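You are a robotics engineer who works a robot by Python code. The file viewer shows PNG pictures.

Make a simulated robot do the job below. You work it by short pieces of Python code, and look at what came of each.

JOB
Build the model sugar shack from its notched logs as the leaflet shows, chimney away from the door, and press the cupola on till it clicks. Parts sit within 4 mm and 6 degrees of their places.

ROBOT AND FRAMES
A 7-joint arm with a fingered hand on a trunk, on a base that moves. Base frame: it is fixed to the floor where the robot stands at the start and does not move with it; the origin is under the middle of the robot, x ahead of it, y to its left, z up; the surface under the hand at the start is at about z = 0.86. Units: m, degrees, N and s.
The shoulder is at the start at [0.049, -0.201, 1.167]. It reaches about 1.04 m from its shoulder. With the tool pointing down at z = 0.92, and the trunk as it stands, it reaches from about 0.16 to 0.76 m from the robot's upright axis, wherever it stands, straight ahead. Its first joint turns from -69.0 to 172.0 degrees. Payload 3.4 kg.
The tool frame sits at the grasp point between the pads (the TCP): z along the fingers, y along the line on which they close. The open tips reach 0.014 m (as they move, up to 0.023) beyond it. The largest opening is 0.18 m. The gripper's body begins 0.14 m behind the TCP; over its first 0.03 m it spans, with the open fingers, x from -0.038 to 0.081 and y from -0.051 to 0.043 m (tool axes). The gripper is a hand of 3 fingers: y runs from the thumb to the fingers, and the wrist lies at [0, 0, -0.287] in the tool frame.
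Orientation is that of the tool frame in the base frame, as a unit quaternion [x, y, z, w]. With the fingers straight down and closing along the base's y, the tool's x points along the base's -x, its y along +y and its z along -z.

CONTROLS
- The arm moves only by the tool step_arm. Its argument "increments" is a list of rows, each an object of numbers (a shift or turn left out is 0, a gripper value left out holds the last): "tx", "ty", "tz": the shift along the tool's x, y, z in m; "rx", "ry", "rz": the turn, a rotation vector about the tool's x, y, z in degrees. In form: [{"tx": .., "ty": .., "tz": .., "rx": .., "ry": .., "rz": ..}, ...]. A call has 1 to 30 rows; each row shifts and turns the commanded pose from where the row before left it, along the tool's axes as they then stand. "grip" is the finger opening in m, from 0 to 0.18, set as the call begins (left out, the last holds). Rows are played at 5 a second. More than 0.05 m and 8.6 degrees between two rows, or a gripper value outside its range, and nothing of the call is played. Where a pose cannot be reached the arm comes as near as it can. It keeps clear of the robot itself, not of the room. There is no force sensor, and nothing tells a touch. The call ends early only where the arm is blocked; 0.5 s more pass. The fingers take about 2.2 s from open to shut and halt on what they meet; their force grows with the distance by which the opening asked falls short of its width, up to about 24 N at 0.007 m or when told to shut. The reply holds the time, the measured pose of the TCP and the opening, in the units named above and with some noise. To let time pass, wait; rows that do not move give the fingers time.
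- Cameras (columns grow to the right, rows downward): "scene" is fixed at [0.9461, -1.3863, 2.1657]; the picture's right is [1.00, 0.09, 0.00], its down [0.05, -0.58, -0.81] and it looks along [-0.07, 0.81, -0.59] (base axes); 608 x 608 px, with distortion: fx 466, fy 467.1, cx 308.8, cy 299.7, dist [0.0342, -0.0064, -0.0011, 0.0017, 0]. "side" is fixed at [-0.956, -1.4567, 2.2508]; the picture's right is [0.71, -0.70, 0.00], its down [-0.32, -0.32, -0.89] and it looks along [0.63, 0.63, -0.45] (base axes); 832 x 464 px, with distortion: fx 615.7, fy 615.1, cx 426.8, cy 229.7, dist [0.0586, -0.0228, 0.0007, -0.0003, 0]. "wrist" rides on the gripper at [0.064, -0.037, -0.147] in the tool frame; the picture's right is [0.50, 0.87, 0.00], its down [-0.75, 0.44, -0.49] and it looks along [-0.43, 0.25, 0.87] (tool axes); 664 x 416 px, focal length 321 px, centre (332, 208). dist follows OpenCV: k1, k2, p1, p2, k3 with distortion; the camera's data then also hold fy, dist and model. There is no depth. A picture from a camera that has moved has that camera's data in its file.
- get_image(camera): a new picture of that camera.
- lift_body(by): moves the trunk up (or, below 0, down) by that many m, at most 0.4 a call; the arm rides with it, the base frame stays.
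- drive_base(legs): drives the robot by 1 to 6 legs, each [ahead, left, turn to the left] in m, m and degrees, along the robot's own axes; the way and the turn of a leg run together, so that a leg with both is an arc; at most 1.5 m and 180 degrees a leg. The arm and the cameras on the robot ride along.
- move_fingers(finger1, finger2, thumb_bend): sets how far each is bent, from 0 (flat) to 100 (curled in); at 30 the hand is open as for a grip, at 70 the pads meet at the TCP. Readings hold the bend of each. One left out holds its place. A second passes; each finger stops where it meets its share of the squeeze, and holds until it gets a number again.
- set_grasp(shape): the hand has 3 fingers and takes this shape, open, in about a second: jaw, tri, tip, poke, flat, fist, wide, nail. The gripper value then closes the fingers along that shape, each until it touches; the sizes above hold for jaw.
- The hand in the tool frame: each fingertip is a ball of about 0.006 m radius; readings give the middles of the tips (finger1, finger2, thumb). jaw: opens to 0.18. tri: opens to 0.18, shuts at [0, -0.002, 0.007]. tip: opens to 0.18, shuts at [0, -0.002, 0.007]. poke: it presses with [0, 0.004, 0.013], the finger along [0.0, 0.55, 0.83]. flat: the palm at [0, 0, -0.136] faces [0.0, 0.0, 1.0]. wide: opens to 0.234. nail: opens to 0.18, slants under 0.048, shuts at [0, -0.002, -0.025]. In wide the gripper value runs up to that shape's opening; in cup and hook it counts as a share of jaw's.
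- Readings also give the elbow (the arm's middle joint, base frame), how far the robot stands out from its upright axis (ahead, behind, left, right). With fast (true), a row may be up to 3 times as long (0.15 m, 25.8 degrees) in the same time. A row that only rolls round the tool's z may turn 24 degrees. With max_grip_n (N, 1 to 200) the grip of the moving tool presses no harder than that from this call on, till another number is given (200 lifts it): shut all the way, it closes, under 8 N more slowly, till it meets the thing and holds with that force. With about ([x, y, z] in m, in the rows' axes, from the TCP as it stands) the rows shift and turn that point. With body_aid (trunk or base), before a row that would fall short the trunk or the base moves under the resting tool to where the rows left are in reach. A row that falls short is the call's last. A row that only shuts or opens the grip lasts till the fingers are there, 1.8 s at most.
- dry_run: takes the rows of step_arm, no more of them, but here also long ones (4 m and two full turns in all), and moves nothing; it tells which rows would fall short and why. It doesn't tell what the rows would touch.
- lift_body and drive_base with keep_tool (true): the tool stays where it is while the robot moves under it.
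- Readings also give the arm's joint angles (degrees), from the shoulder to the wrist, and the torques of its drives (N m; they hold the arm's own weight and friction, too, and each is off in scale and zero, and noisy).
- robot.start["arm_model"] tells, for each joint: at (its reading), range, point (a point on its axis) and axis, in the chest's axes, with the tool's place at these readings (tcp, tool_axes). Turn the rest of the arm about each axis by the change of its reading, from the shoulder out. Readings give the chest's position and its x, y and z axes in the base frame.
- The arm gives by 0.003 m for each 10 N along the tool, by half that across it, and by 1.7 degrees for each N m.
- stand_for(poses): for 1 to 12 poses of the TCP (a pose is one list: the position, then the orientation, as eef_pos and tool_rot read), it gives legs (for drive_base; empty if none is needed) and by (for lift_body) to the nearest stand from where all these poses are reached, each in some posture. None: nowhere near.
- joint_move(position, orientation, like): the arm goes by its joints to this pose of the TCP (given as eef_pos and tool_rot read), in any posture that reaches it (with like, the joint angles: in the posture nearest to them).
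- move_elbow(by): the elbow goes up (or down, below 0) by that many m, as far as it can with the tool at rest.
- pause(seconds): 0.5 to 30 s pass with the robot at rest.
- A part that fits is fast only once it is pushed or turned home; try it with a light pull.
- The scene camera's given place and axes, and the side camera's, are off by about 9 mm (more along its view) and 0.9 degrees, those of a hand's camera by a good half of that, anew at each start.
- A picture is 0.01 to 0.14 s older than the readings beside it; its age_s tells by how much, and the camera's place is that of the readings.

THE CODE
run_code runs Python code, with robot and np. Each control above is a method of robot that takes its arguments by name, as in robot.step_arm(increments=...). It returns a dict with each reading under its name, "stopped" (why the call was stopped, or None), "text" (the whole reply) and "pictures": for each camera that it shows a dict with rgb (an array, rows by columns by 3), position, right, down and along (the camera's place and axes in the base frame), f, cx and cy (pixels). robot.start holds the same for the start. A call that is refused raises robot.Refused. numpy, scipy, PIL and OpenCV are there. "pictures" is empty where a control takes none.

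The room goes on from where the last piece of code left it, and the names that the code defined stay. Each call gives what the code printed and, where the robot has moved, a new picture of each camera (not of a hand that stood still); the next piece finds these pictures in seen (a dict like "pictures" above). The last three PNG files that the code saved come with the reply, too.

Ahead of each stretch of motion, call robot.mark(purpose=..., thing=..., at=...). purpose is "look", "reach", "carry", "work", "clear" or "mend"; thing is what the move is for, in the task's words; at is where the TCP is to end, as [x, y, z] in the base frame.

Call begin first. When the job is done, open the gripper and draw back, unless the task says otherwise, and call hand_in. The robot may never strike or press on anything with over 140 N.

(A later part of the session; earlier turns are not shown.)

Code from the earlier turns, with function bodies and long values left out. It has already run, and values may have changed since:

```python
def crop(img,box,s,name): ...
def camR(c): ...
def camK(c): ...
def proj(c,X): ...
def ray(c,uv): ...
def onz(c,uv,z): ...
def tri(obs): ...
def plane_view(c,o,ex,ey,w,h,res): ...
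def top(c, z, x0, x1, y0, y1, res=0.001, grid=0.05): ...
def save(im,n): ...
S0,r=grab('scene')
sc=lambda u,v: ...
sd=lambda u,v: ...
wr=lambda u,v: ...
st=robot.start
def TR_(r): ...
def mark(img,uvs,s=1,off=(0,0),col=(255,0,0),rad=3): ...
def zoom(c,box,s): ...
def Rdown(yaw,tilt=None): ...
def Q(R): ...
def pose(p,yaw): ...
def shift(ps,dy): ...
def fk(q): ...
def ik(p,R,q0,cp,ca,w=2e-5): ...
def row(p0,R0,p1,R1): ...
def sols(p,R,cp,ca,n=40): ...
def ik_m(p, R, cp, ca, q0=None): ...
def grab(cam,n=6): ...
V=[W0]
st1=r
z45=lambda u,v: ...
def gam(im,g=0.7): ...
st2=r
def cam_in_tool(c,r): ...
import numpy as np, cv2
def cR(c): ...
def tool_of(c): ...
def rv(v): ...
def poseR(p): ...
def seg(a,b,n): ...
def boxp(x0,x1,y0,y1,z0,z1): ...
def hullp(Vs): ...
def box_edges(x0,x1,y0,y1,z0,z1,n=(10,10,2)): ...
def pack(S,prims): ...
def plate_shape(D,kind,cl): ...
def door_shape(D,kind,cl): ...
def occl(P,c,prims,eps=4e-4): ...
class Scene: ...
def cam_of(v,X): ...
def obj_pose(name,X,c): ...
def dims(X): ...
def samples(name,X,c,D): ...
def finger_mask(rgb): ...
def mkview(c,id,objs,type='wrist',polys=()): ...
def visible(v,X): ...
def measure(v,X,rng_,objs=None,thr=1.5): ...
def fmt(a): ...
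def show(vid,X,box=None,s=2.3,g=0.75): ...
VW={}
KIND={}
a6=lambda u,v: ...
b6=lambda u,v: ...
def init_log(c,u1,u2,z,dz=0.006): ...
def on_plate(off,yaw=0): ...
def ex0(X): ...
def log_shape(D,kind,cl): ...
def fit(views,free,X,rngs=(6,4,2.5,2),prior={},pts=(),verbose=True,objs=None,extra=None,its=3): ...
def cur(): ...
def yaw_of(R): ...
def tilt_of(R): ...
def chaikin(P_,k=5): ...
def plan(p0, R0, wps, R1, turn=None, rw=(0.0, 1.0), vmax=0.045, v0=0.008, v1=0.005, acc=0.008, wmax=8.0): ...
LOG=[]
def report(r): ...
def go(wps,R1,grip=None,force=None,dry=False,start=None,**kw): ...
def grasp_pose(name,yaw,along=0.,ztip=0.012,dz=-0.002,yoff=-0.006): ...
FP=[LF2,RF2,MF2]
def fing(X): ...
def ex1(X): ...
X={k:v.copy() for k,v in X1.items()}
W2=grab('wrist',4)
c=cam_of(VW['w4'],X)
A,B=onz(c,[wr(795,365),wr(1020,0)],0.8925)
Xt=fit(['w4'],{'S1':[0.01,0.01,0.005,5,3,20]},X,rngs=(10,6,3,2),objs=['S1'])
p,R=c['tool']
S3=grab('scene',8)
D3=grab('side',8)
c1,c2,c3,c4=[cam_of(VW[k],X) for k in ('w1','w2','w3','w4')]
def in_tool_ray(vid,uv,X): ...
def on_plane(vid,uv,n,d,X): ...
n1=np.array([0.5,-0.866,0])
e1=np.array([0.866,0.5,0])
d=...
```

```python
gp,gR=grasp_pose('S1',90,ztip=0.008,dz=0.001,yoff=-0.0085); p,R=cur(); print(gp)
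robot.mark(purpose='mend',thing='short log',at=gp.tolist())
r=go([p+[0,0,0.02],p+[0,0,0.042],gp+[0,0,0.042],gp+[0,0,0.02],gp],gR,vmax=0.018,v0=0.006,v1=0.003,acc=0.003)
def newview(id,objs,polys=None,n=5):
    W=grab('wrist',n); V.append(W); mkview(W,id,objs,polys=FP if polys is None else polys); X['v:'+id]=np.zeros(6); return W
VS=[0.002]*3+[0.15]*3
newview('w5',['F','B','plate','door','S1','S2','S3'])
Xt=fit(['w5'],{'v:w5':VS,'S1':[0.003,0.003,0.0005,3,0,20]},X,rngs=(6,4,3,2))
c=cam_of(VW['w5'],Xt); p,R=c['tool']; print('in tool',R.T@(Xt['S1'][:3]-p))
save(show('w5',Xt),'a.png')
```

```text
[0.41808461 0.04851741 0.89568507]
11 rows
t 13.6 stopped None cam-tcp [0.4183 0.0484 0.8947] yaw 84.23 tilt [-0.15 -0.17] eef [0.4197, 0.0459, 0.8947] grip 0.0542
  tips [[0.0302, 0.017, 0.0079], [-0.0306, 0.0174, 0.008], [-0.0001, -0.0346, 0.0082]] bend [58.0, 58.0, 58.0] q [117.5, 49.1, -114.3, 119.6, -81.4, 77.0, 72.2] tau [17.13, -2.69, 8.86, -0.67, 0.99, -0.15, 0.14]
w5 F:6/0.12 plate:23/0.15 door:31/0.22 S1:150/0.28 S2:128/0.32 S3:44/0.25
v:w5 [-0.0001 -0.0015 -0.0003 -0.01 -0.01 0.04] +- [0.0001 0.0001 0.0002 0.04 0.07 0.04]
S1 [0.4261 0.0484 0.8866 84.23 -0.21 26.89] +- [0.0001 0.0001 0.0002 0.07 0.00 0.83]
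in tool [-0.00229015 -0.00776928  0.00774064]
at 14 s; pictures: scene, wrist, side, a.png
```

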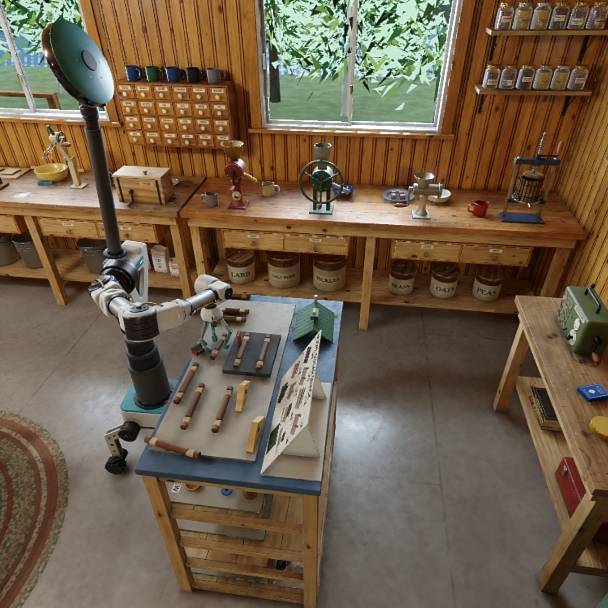

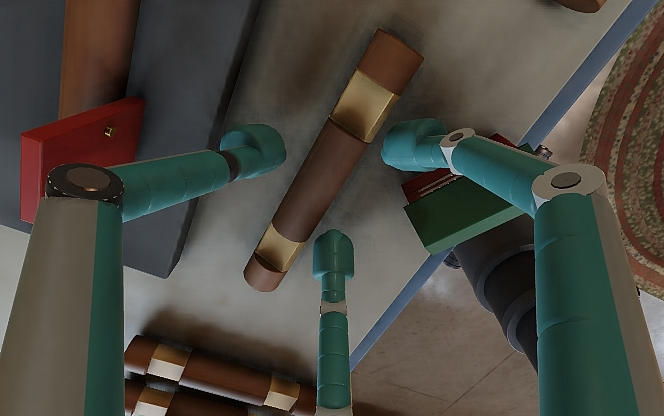

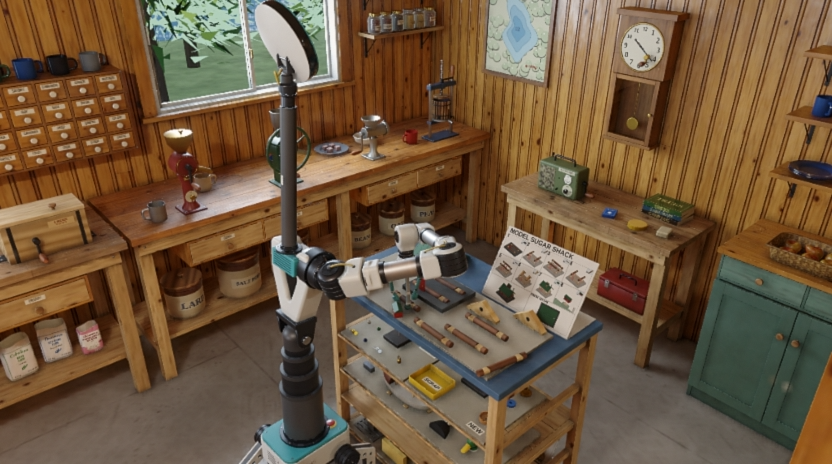

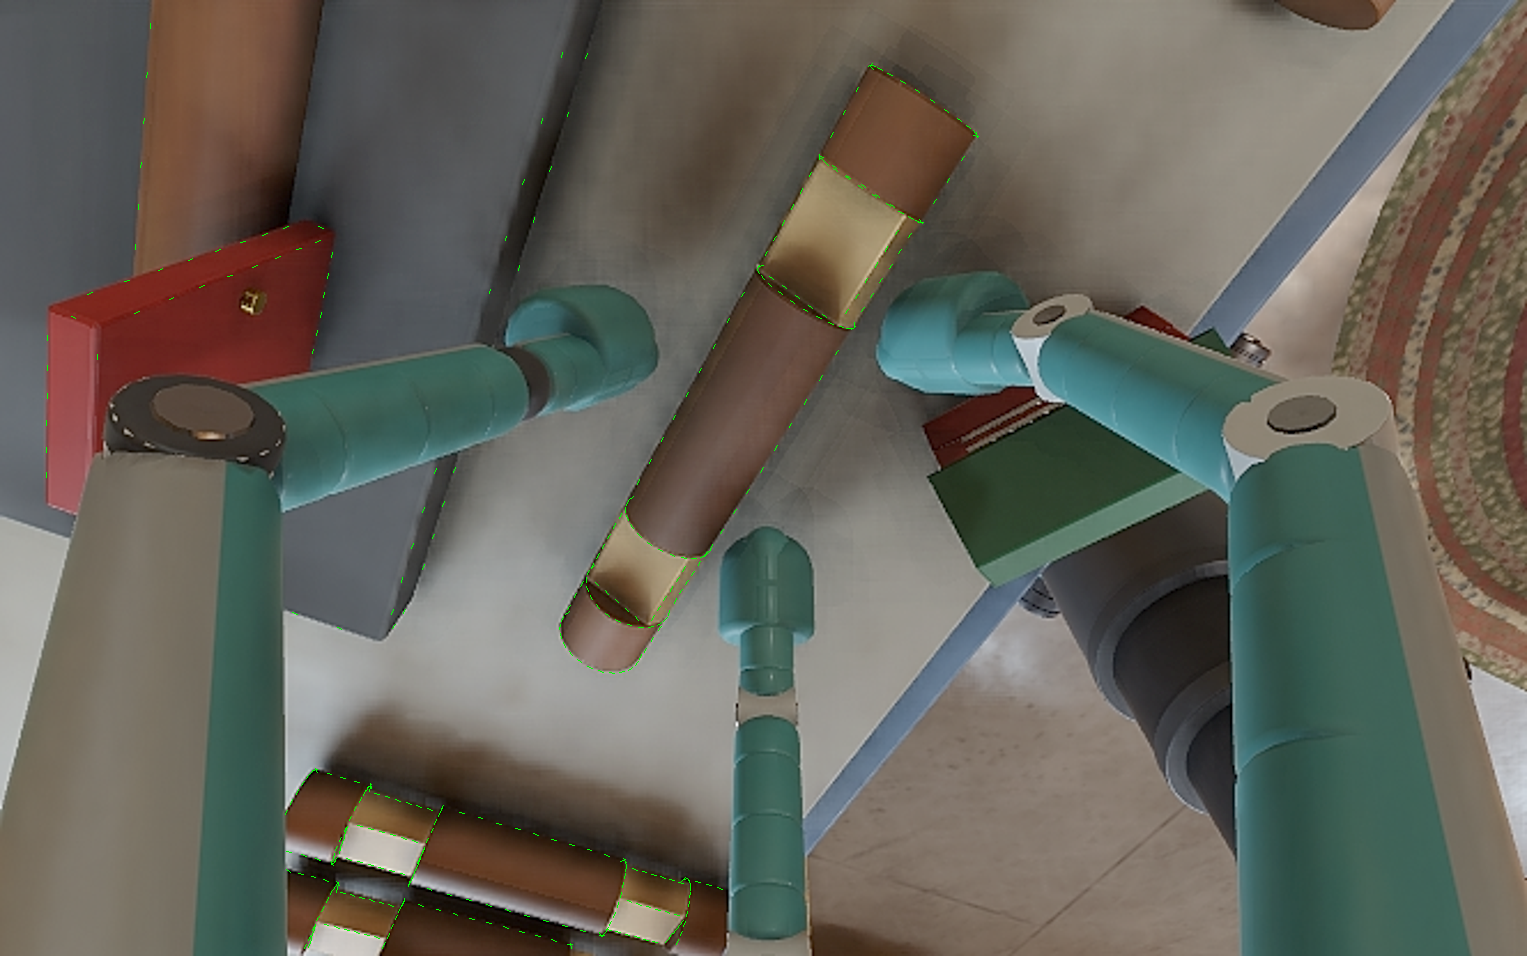

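```python
X['S1']=Xt['S1'].copy(); X['v:w5']=Xt['v:w5'].copy()
p,R=cur()
robot.mark(purpose='reach',thing='short log',at=(p+R[:,1]*0.0035).tolist())
r=robot.step_arm(increments=[dict(ty=0.002),dict(ty=0.0015)],grip=0.046)
r=robot.step_arm(increments=[{}],grip=0.0,max_grip_n=12); report(r)
LF3=[(0,416),(45,200),(50,160),(135,160),(235,145),(262,165),(255,195),(150,232),(150,416)]
RF3=[(664,416),(620,200),(600,160),(530,155),(460,125),(420,135),(425,182),(515,222),(515,416)]
MF3=[(316,262),(352,262),(354,416),(315,416)]
FH=[LF3,RF3,MF3]
KIND['H1']='short'
newview('w6',['F','B','plate','door','H1','S2','S3'],FH)
X['H1']=np.array([-0.002,-0.006,0.008,0,0,180.])
Xt=fit(['w6'],{'v:w6':VS,'H1':[0.003,0.004,0.003,3,2,20]},X,rngs=(8,5,3,2))
save(show('w6',Xt),'a.png'); save(gam(zoom(V[-1],(200,0,470,320),4.5)),'b.png')
```

```text
t 15.6 stopped None cam-tcp [0.414  0.0473 0.8945] yaw 84.28 tilt [-0.12 -0.19] eef [0.4145, 0.0466, 0.8952] grip 0.0277
  tips [[0.0157, 0.0097, 0.0085], [-0.0171, 0.011, 0.0074], [0.0004, -0.0233, 0.0085]] bend [65.0, 64.0, 63.0] q [117.5, 49.2, -114.2, 120.3, -81.5, 77.0, 72.9] tau [17.18, -2.86, 8.81, -1.14, 1.03, -0.11, 0.08]
w6 F:8/0.18 plate:21/0.20 door:30/0.45 H1:120/0.19 S2:114/0.23 S3:26/0.21
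v:w6 [-0.0005 0.0000 -0.0009 -0.06 0.05 0.05] +- [0.0001 0.0001 0.0002 0.06 0.08 0.04]
H1 [-0.0025 -0.0077 0.0066 0.49 -0.13 164.82] +- [0.0001 0.0001 0.0002 0.07 0.22 1.32]
at 16 s; pictures: scene, wrist, side, a.png, b.png
```

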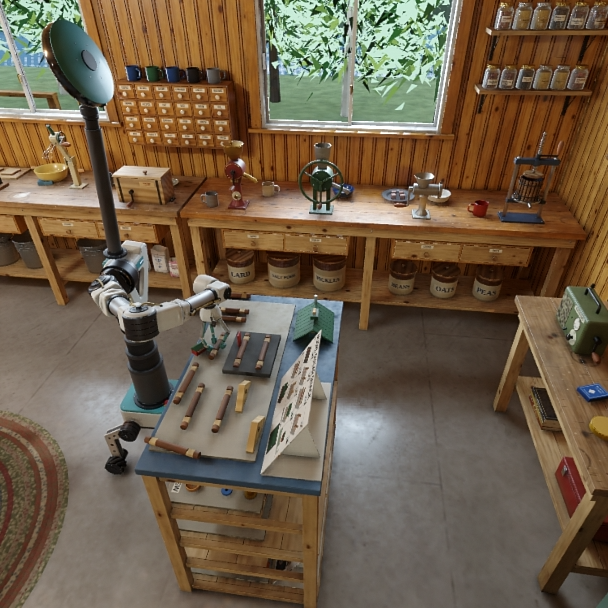

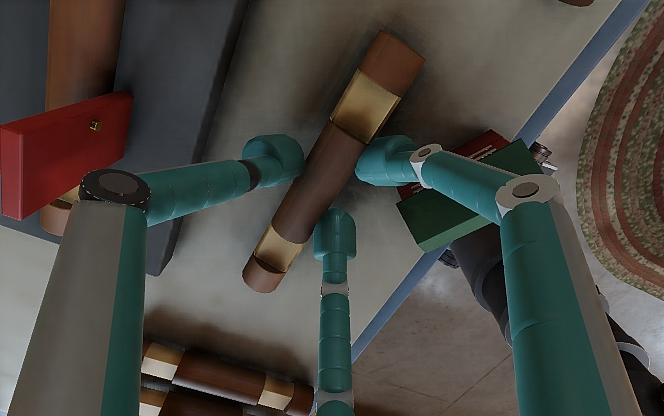

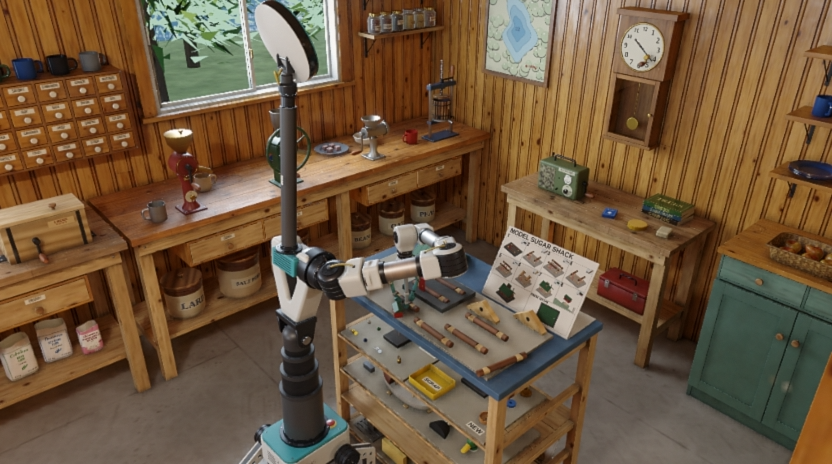

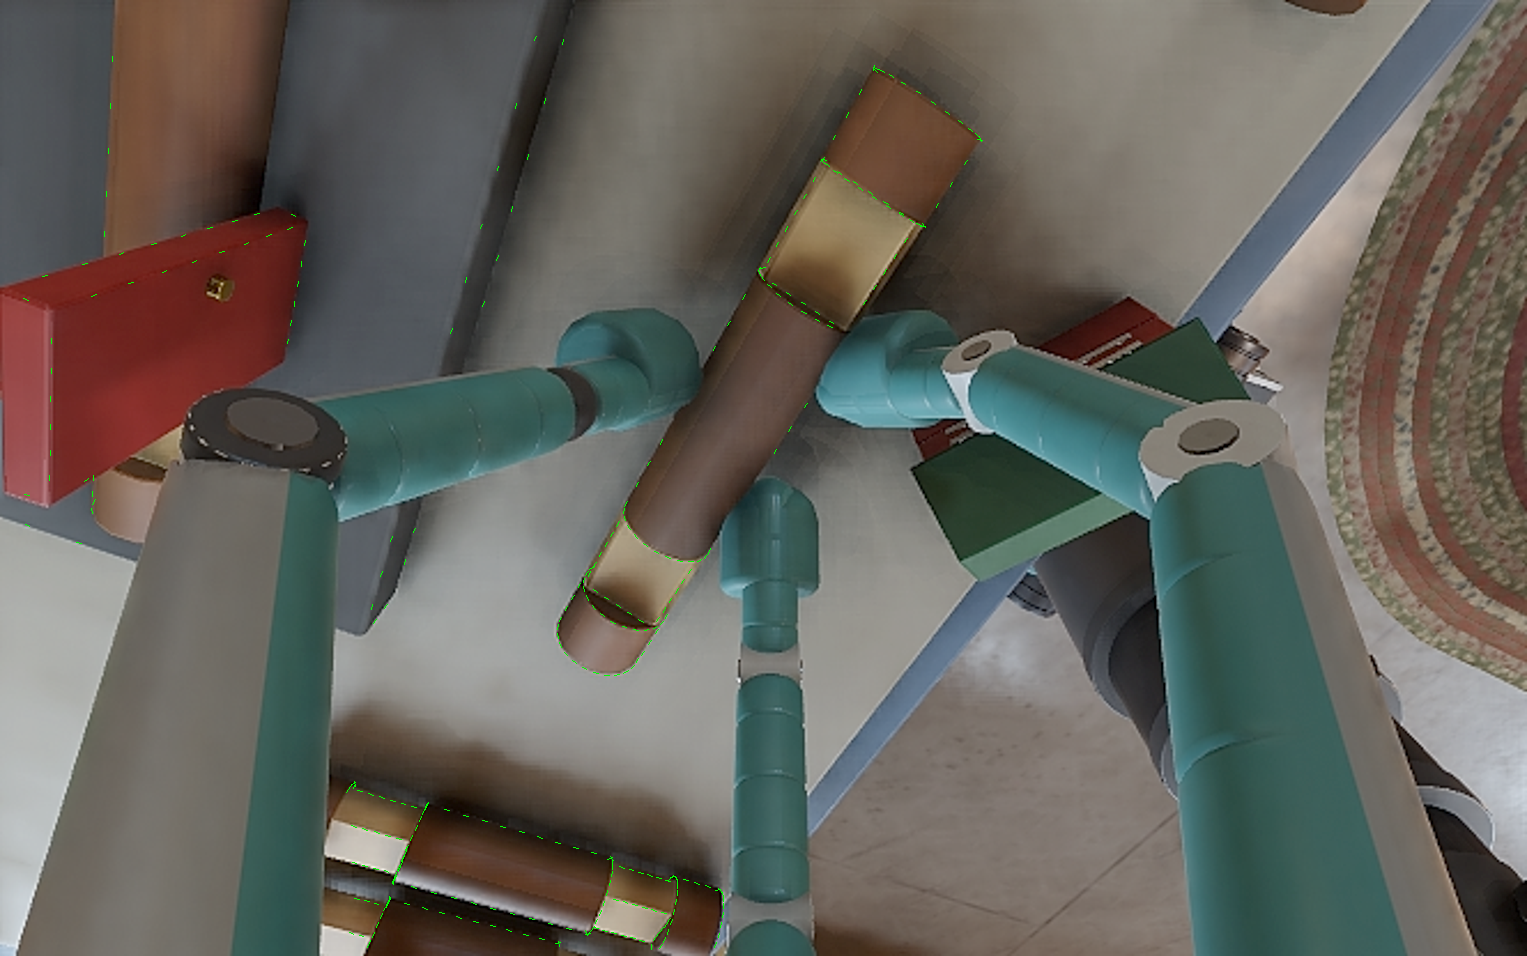

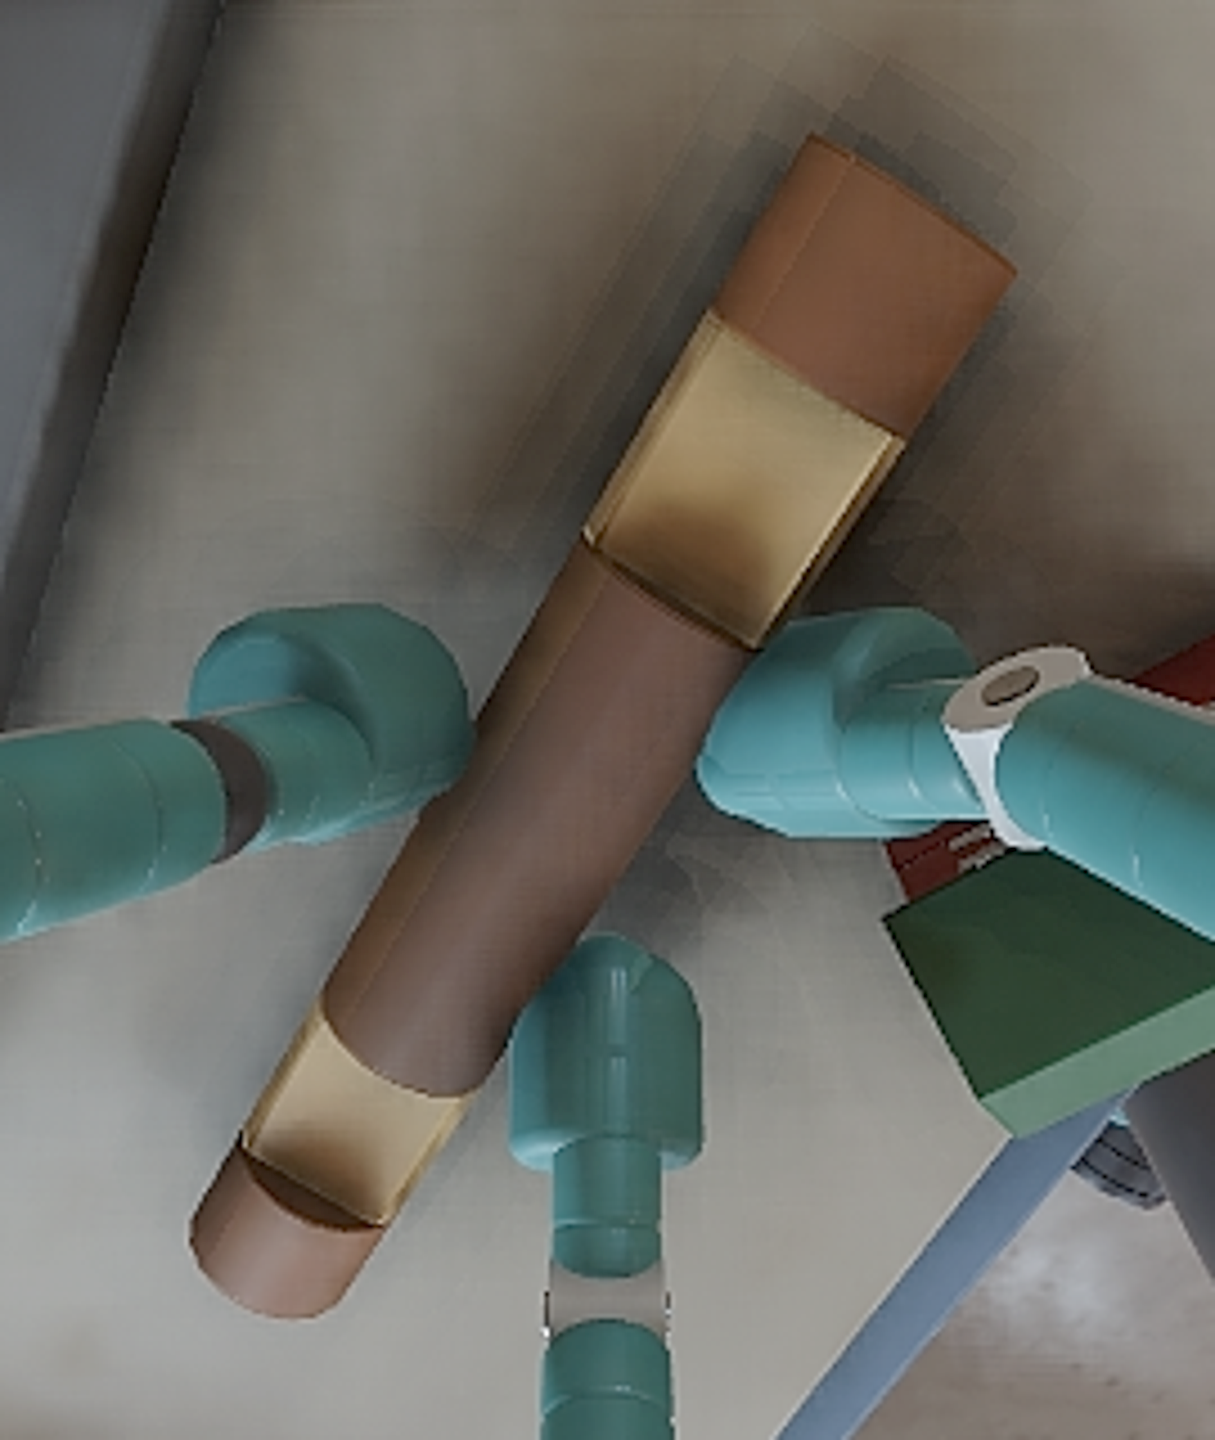

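```python
X['v:w6']=Xt['v:w6'].copy(); X['H1']=Xt['H1'].copy(); X['H1'][5]=166; X['d:h'][0]=0.006
def house(x,y,z,yaw=0):
    R=poseR(X['plate']); return X['plate'][:3]+R@[x,y,z], R@rv([0,0,yaw])
def tool_for(H,op,oR,yaw,roll_share=1.0):
    # tool pose that puts the held thing (pose H in the tool frame) at op,oR; the thing's 180 deg symmetry picks the yaw
    H=H.copy(); H[5]=180+(H[5]-180)*roll_share; best=None
    for a in (0,180):
        R=oR@rv([0,0,a])@poseR(H).T; d=abs((yaw_of(R)-yaw+180)%360-180)
        if best is None or d<best[0]: best=(d,op-R@H[:3],R)
    return best[1],best[2]
sL,sS=X['d:sL'][0],X['d:sS'][0]
op,oR=house(sL,0,0.0006+0.012,90)
tp,tR=tool_for(X['H1'],op,oR,0,0.85); print(op,tp,yaw_of(tR),tilt_of(tR))
p,R=cur()
robot.mark(purpose='carry',thing='short log',at=tp.tolist())
wps=[p+[0,0,0.04],[p[0]+0.01,p[1]+0.01,1.0],[tp[0]-0.02,tp[1]+0.025,1.005],tp+[0,0.008,0.055],tp+[0,0,0.02]]
r=go(wps,tR,rw=(0.13,0.8),v0=0.006,v1=0.005,acc=0.005)
newview('w7',['F','B','plate','door','H1'],FH)
Xt=fit(['w7'],{'v:w7':VS,'H1':[0.002,0.002,0.002,2,2,5]},X,rngs=(6,4,3,2))
save(show('w7',Xt),'a.png')
```

```text
[0.5795649  0.08790046 0.9077134 ] [0.57734676 0.09687162 0.91258026] -1.6476251116848215 [-11.89   0.57]
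19 rows
t 19.9 stopped None cam-tcp [0.5777 0.0976 0.9336] yaw -1.32 tilt [-11.76   0.7 ] eef [0.5782, 0.0968, 0.9342] grip 0.0
  tips [[0.0029, 0.0036, 0.0072], [-0.0051, 0.0037, 0.0063], [-0.0001, -0.0045, 0.0067]] bend [71.0, 70.0, 71.0] q [121.5, 22.0, -121.7, 83.0, -69.9, 83.3, 143.0] tau [23.39, 0.28, 8.6, -3.02, 0.87, -0.05, 0.12]
w7 F:33/0.42 B:59/0.17 plate:26/0.34 door:7/3.12 H1:28/0.53
v:w7 [0.0036 -0.0029 -0.0004 0.09 -0.00 0.02] +- [0.0001 0.0001 0.0003 0.09 0.12 0.05]
H1 [-0.0028 -0.0069 0.0051 1.46 0.06 168.61] +- [0.0006 0.0003 0.0010 0.37 0.90 2.51]
at 20 s; pictures: scene, wrist, side, a.png
```

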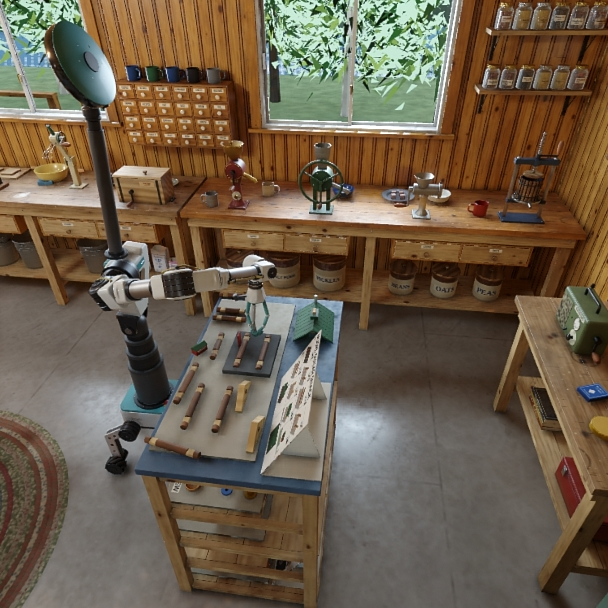

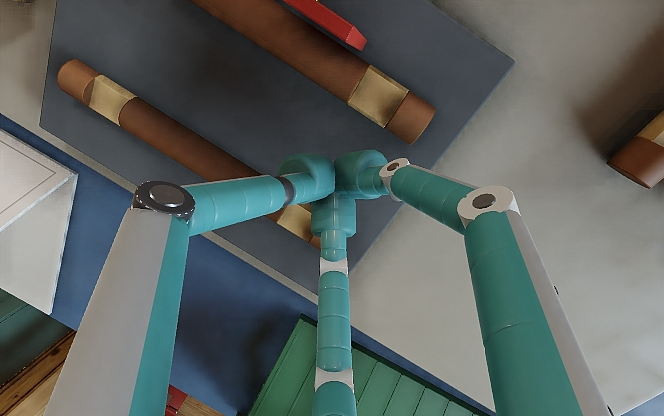

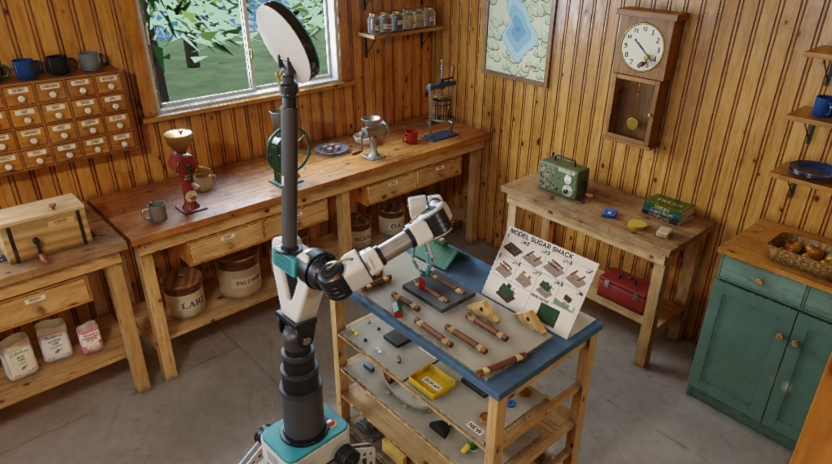

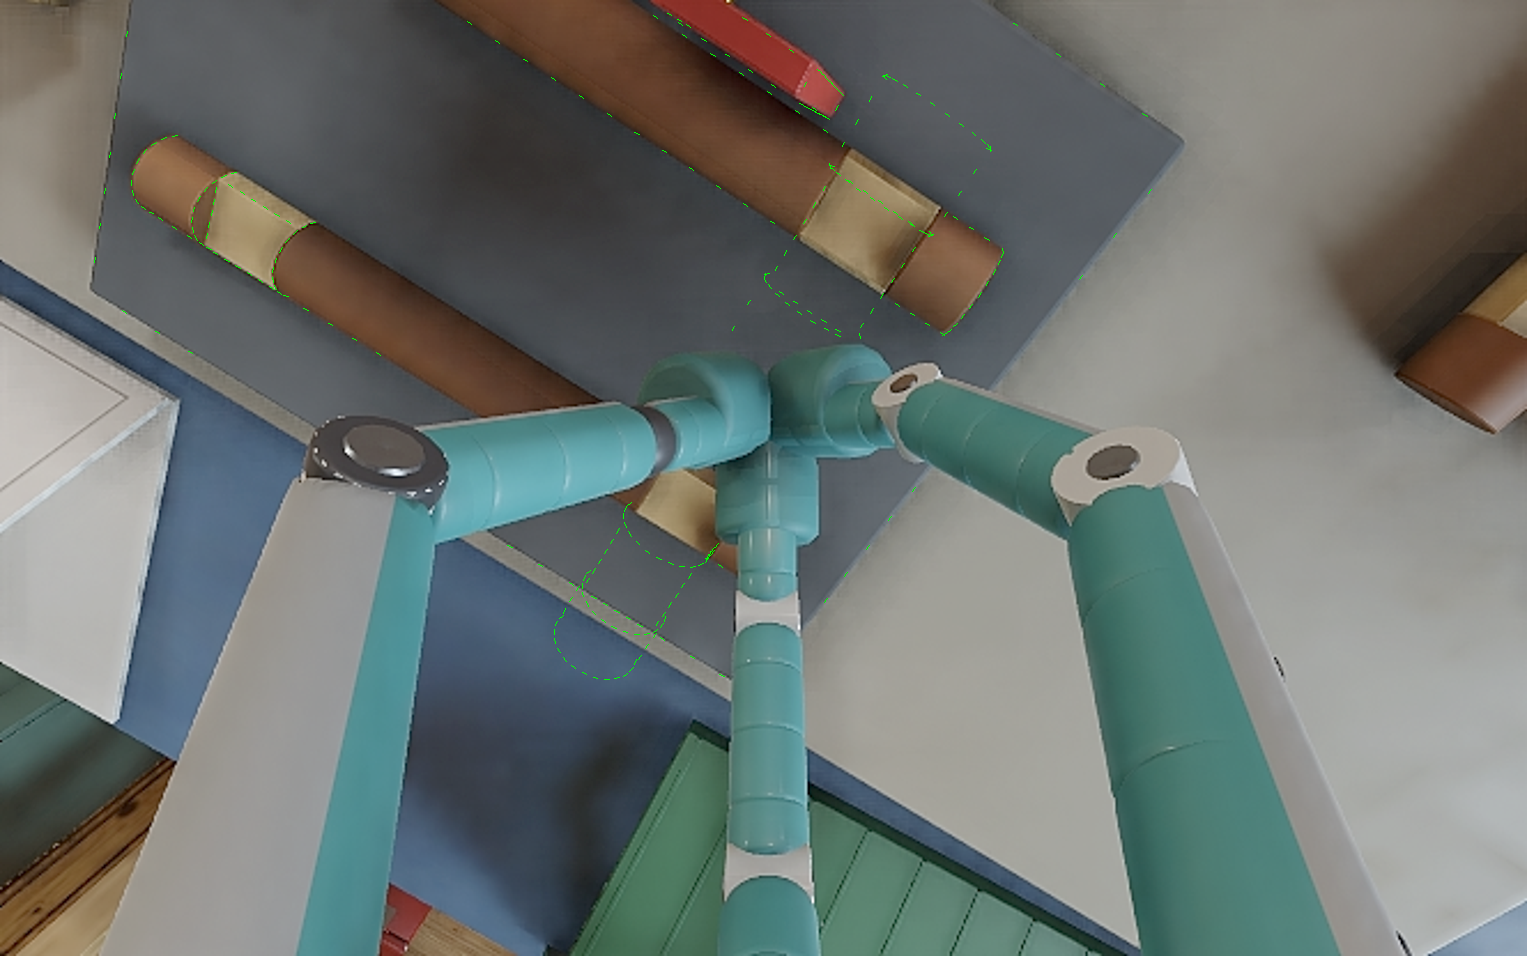

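```python
S4_=grab('scene',8); D4=grab('side',8)
save(np.hstack([gam(zoom(S4_,(130,270,350,500),4)),gam(zoom(S3,(130,270,350,500),4))]),'a.png')
save(gam(zoom(D4,(330,220,560,400),6)),'b.png')
d1=np.abs(cv2.GaussianBlur(S4_['rgb'].astype(np.float32),(0,0),1)-cv2.GaussianBlur(S3['rgb'].astype(np.float32),(0,0),1)).max(2)
d2=np.abs(cv2.GaussianBlur(D4['rgb'].astype(np.float32),(0,0),1)-cv2.GaussianBlur(D3['rgb'].astype(np.float32),(0,0),1)).max(2)
im=np.zeros((608,608+832),np.uint8); im[:,:608]=np.clip(d1*5,0,255); im[:464,608:]=np.clip(d2*5,0,255); save(im,'c.png')
```

```text
at 20 s; pictures: a.png, b.png, c.png
```

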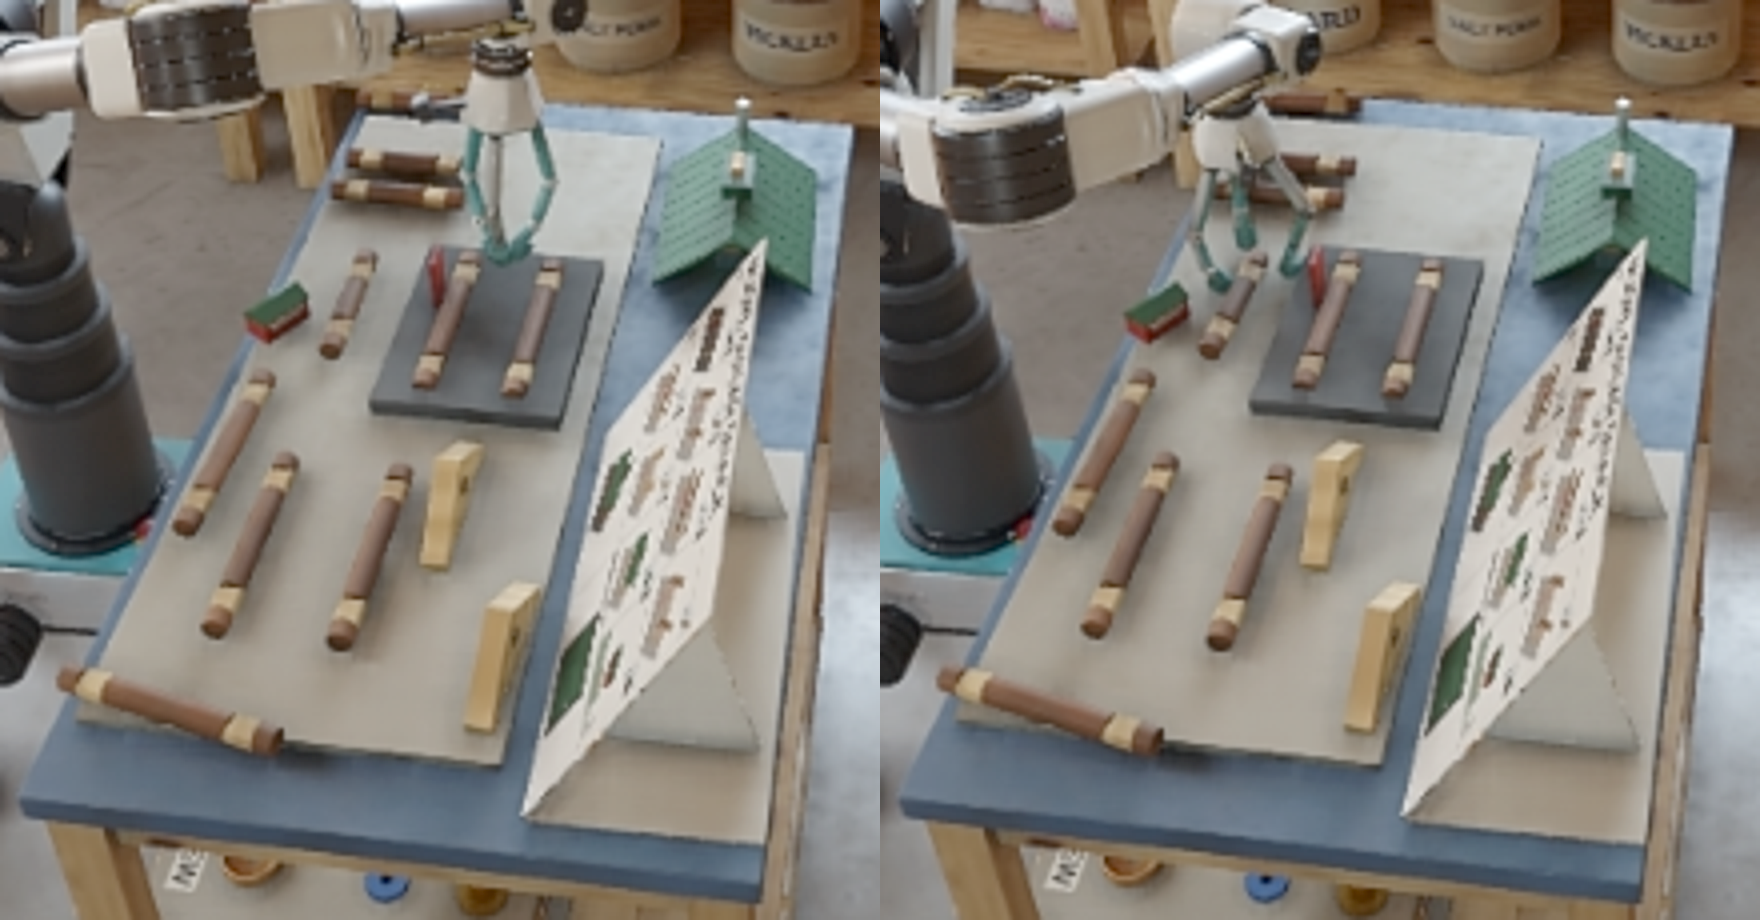

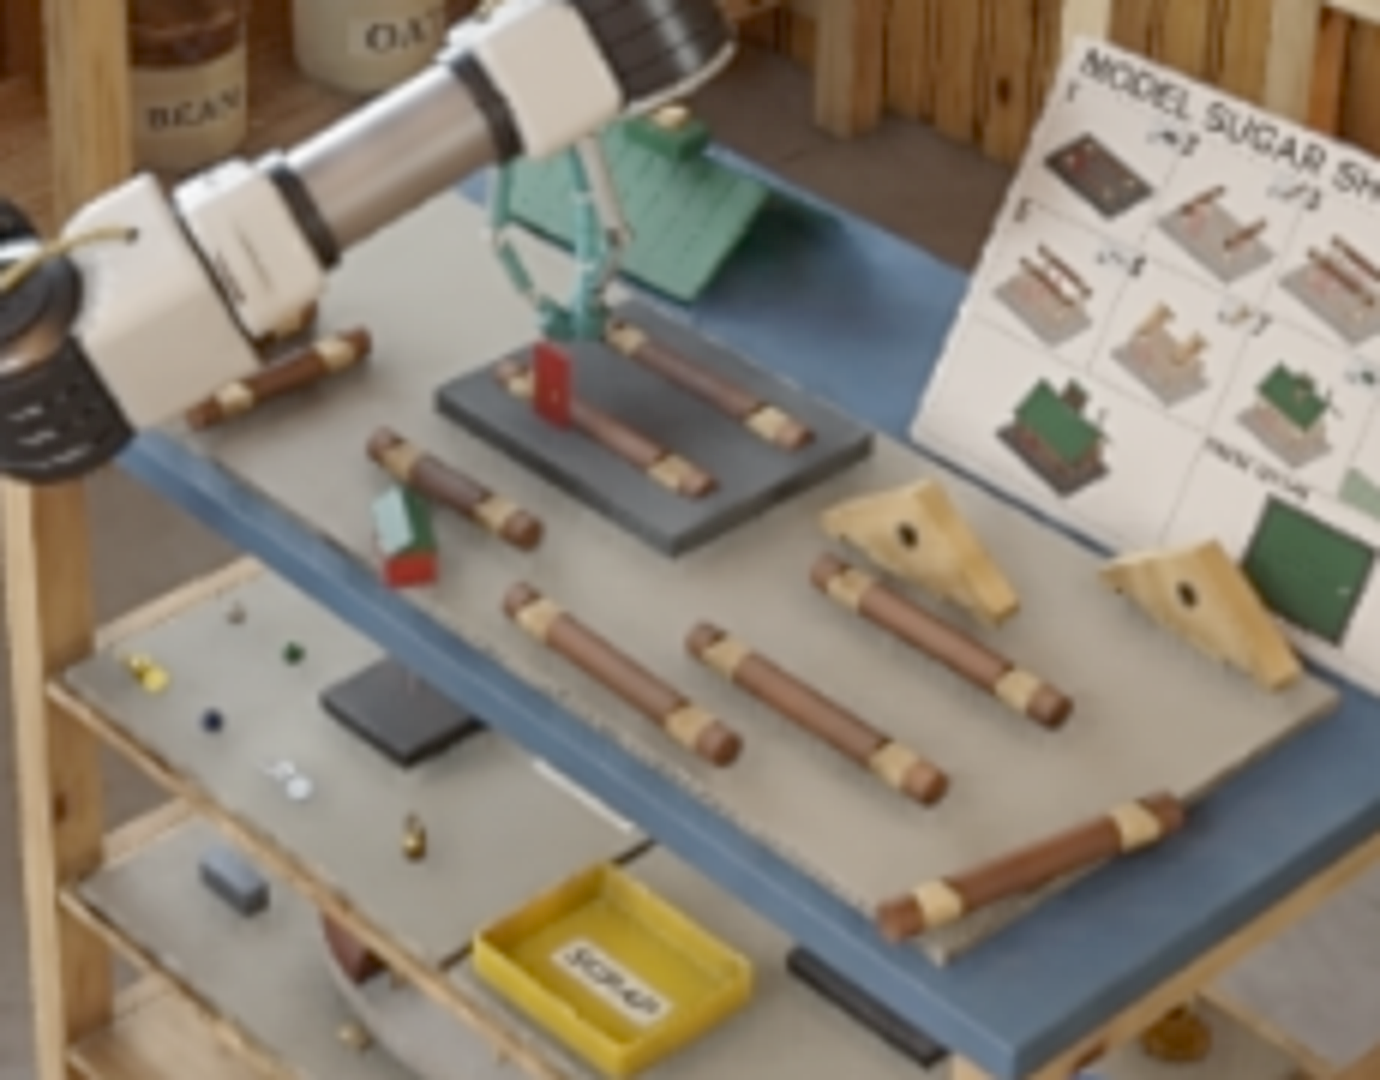

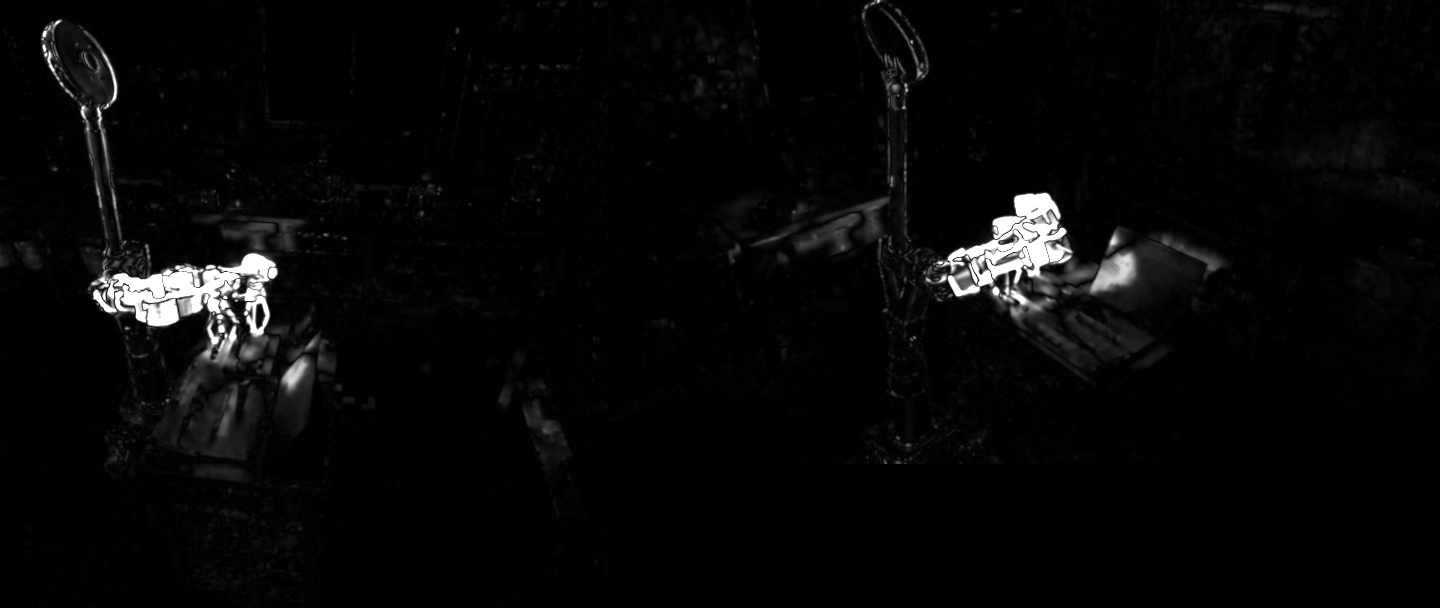

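```python
EEF={'w0':st['eef_pos'],'w1':st1['eef_pos'],'w2':st2['eef_pos'],'w3':LOG[0][0]['eef_pos'],'w4':LOG[1][0]['eef_pos'],'w5':LOG[2][0]['eef_pos'],'w6':LOG[3][0]['eef_pos'],'w7':LOG[4][0]['eef_pos']}
FC=[[(0,416),(60,416),(130,185),(165,175),(280,170),(310,185),(290,215),(195,240),(170,416)],[(664,416),(620,416),(525,190),(490,180),(410,155),(375,160),(385,200),(465,235),(485,416)],[(316,230),(352,230),(357,416),(311,416)]]
mkview(V[7],'w7',['F','B','plate','door','S2'],polys=FC)
KIND['S1b']='short'; X['S1b']=X['S1'].copy(); X['S1b'][5]=24
for k in ('w4','w5'): VW[k]['objs']=[('S1b' if o_=='S1' else o_) for o_ in VW[k]['objs']]
X['v:w7']=Xt['v:w7'].copy()
def vprior(id):
    d=np.zeros(6); d[:3]=0.5*(np.array(EEF[id])-tool_of(VW[id]['c'])[0]); return d
onmat=['S1old','S2','S3','L1','L2','L3','S1b']
def ex0(X): return np.array([(X[k][2]-X['S2'][2])/2e-4 for k in onmat if k!='S2'])
free={'he':[0.004,0.004,0.004,0.5,0.5,0.5],'plate':[0.01,0.01,0.02,2,0,0],'doff':[0.01,0.01,0]}
pri={'he':np.zeros(6)}
for k in EEF: free['v:'+k]=[0.0005]*3+[0.04]*3; pri['v:'+k]=vprior(k)
free['v:w0']=[0.003,0.008,0.001,0.1,0.1,0.3]
for k in onmat: free[k]=[0.01,0.01,0.02,3,0,3]
for k in ['S1old','S2','S3','L1','L2','L3','L4']: X[k][5]=0
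free['S4']=[0.02,0.02,0.02,3,0,40]; X['S4'][4]=0; free['L4']=[0.02,0.02,0.02,3,0,5]; X['L4'][4]=0
free['H1']=[0.003,0.003,0.003,2,2,3]
for k in 'R nw sL sS ov pl pw pt dl dh sz dw'.split(): free['d:'+k]=0.002
X1=fit(list(EEF),free,X,rngs=(4,3,2,2),prior=pri,extra=ex1); print(fing(X1))
for k in EEF: print(k,fmt(X1['v:'+k]-pri['v:'+k]))
save(show('w7',X1),'a.png')
```

```text
w0 L1:140/0.14 L2:135/0.14 L3:136/0.17 L4:145/0.16 F:82/0.12 B:100/0.17 plate:109/0.11 door:44/0.15 S1old:73/0.16
w1 L1:147/0.15 L2:161/0.15 L3:145/0.20 L4:72/0.14 F:76/0.15 B:87/0.13 plate:107/0.11 door:40/0.14 S1old:134/0.18 S2:120/0.12 S3:62/0.12
w2 F:36/0.18 plate:22/0.21 door:1/0.17 S1old:139/0.21 S2:152/0.14 S3:154/0.15 S4:138/0.19
w3 F:47/0.25 plate:20/0.14 door:13/0.29 S1old:138/0.26 S2:110/0.15 S3:140/0.15 S4:104/0.25
w4 F:45/0.21 plate:13/0.18 door:13/0.31 S1b:77/0.30 S2:113/0.15 S3:124/0.15
w5 F:6/0.09 plate:23/0.13 door:29/0.37 S1b:138/0.27 S2:125/0.15 S3:44/0.19
w6 F:9/0.18 plate:21/0.10 door:31/0.38 H1:125/0.16 S2:113/0.10 S3:27/0.16
w7 F:79/0.25 B:80/0.17 plate:34/0.21 door:34/0.30 S2:33/0.21
he [-0.0027 0.0006 -0.0007 0.12 -0.14 -0.02] +- [0.0004 0.0003 0.0020 0.03 0.03 0.10]
plate [0.5773 0.0215 0.8960 88.38 0.00 0.00] +- [0.0004 0.0005 0.0020 0.10 0.00 0.00]
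doff [0.0344 0.0626 0.0000] +- [0.0001 0.0001 0.0000]
v:w0 [0.0006 -0.0027 -0.0005 0.10 0.00 -0.08] +- [0.0007 0.0006 0.0004 0.05 0.06 0.04]
v:w1 [-0.0001 0.0009 0.0006 -0.05 0.01 0.05] +- [0.0004 0.0004 0.0003 0.03 0.04 0.03]
v:w2 [0.0008 0.0009 0.0006 0.03 0.00 0.00] +- [0.0003 0.0002 0.0003 0.03 0.04 0.03]
v:w3 [0.0001 -0.0006 -0.0001 0.00 0.00 -0.03] +- [0.0002 0.0002 0.0002 0.03 0.04 0.02]
v:w4 [-0.0001 -0.0015 -0.0006 -0.01 0.00 0.01] +- [0.0002 0.0002 0.0002 0.03 0.03 0.02]
v:w5 [0.0006 -0.0020 0.0003 0.03 -0.00 0.01] +- [0.0002 0.0002 0.0002 0.03 0.04 0.03]
v:w6 [0.0002 -0.0005 -0.0003 -0.01 0.01 0.00] +- [0.0002 0.0002 0.0002 0.03 0.04 0.03]
v:w7 [0.0012 -0.0002 0.0000 0.02 0.01 -0.03] +- [0.0004 0.0004 0.0002 0.03 0.04 0.03]
S1old [0.4359 0.1119 0.8882 85.14 0.00 -2.56] +- [0.0002 0.0004 0.0020 0.11 0.00 0.88]
S2 [0.4253 0.2374 0.8880 -1.52 0.00 -0.88] +- [0.0004 0.0005 0.0020 0.12 0.00 0.32]
S3 [0.4270 0.2977 0.8881 -1.47 0.00 -0.84] +- [0.0005 0.0006 0.0020 0.14 0.00 0.42]
L1 [0.3588 -0.1679 0.8880 86.10 0.00 0.92] +- [0.0005 0.0004 0.0020 0.12 0.00 1.93]
L2 [0.4180 -0.2761 0.8880 88.41 0.00 2.31] +- [0.0006 0.0005 0.0020 0.11 0.00 1.45]
L3 [0.5288 -0.2792 0.8880 88.38 0.00 0.90] +- [0.0007 0.0005 0.0020 0.13 0.00 1.97]
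S1b [0.4261 0.0504 0.8880 84.66 -0.21 23.44] +- [0.0003 0.0004 0.0020 0.12 0.00 0.77]
S4 [0.4046 0.4345 0.8764 1.38 0.00 68.18] +- [0.0007 0.0010 0.0020 0.23 0.00 3.17]
L4 [0.4049 -0.4577 0.8877 -13.16 0.00 3.19] +- [0.0009 0.0007 0.0020 0.12 0.00 1.24]
H1 [-0.0049 -0.0067 0.0059 0.01 -0.12 168.26] +- [0.0004 0.0002 0.0020 0.12 0.21 1.16]
d:R [0.0118] +- [0.0000]
d:nw [0.0122] +- [0.0000]
d:sL [0.0703] +- [0.0001]
d:sS [0.0452] +- [0.0001]
d:ov [0.0301] +- [0.0001]
d:pl [0.1199] +- [0.0002]
d:pw [0.0953] +- [0.0002]
d:pt [0.0194] +- [0.0003]
d:dl [0.0155] +- [0.0001]
d:dh [0.0578] +- [0.0002]
d:sz [0.0005] +- [0.0001]
d:dw [0.0030] +- [0.0000]
[-0.73181806 -1.11792662 -0.87902015]
w0 [0.0009 -0.0028 0.0000 0.10 0.00 -0.08]
w1 [-0.0004 0.0012 0.0007 -0.05 0.01 0.05]
w2 [0.0003 0.0008 -0.0000 0.03 0.00 0.00]
w3 [-0.0005 -0.0001 -0.0004 0.00 0.00 -0.03]
w4 [-0.0001 -0.0013 0.0003 -0.01 0.00 0.01]
w5 [-0.0001 -0.0007 0.0003 0.03 -0.00 0.01]
w6 [-0.0001 -0.0001 -0.0007 -0.01 0.01 0.00]
w7 [0.0009 0.0002 -0.0002 0.02 0.01 -0.03]
at 20 s; pictures: a.png
```

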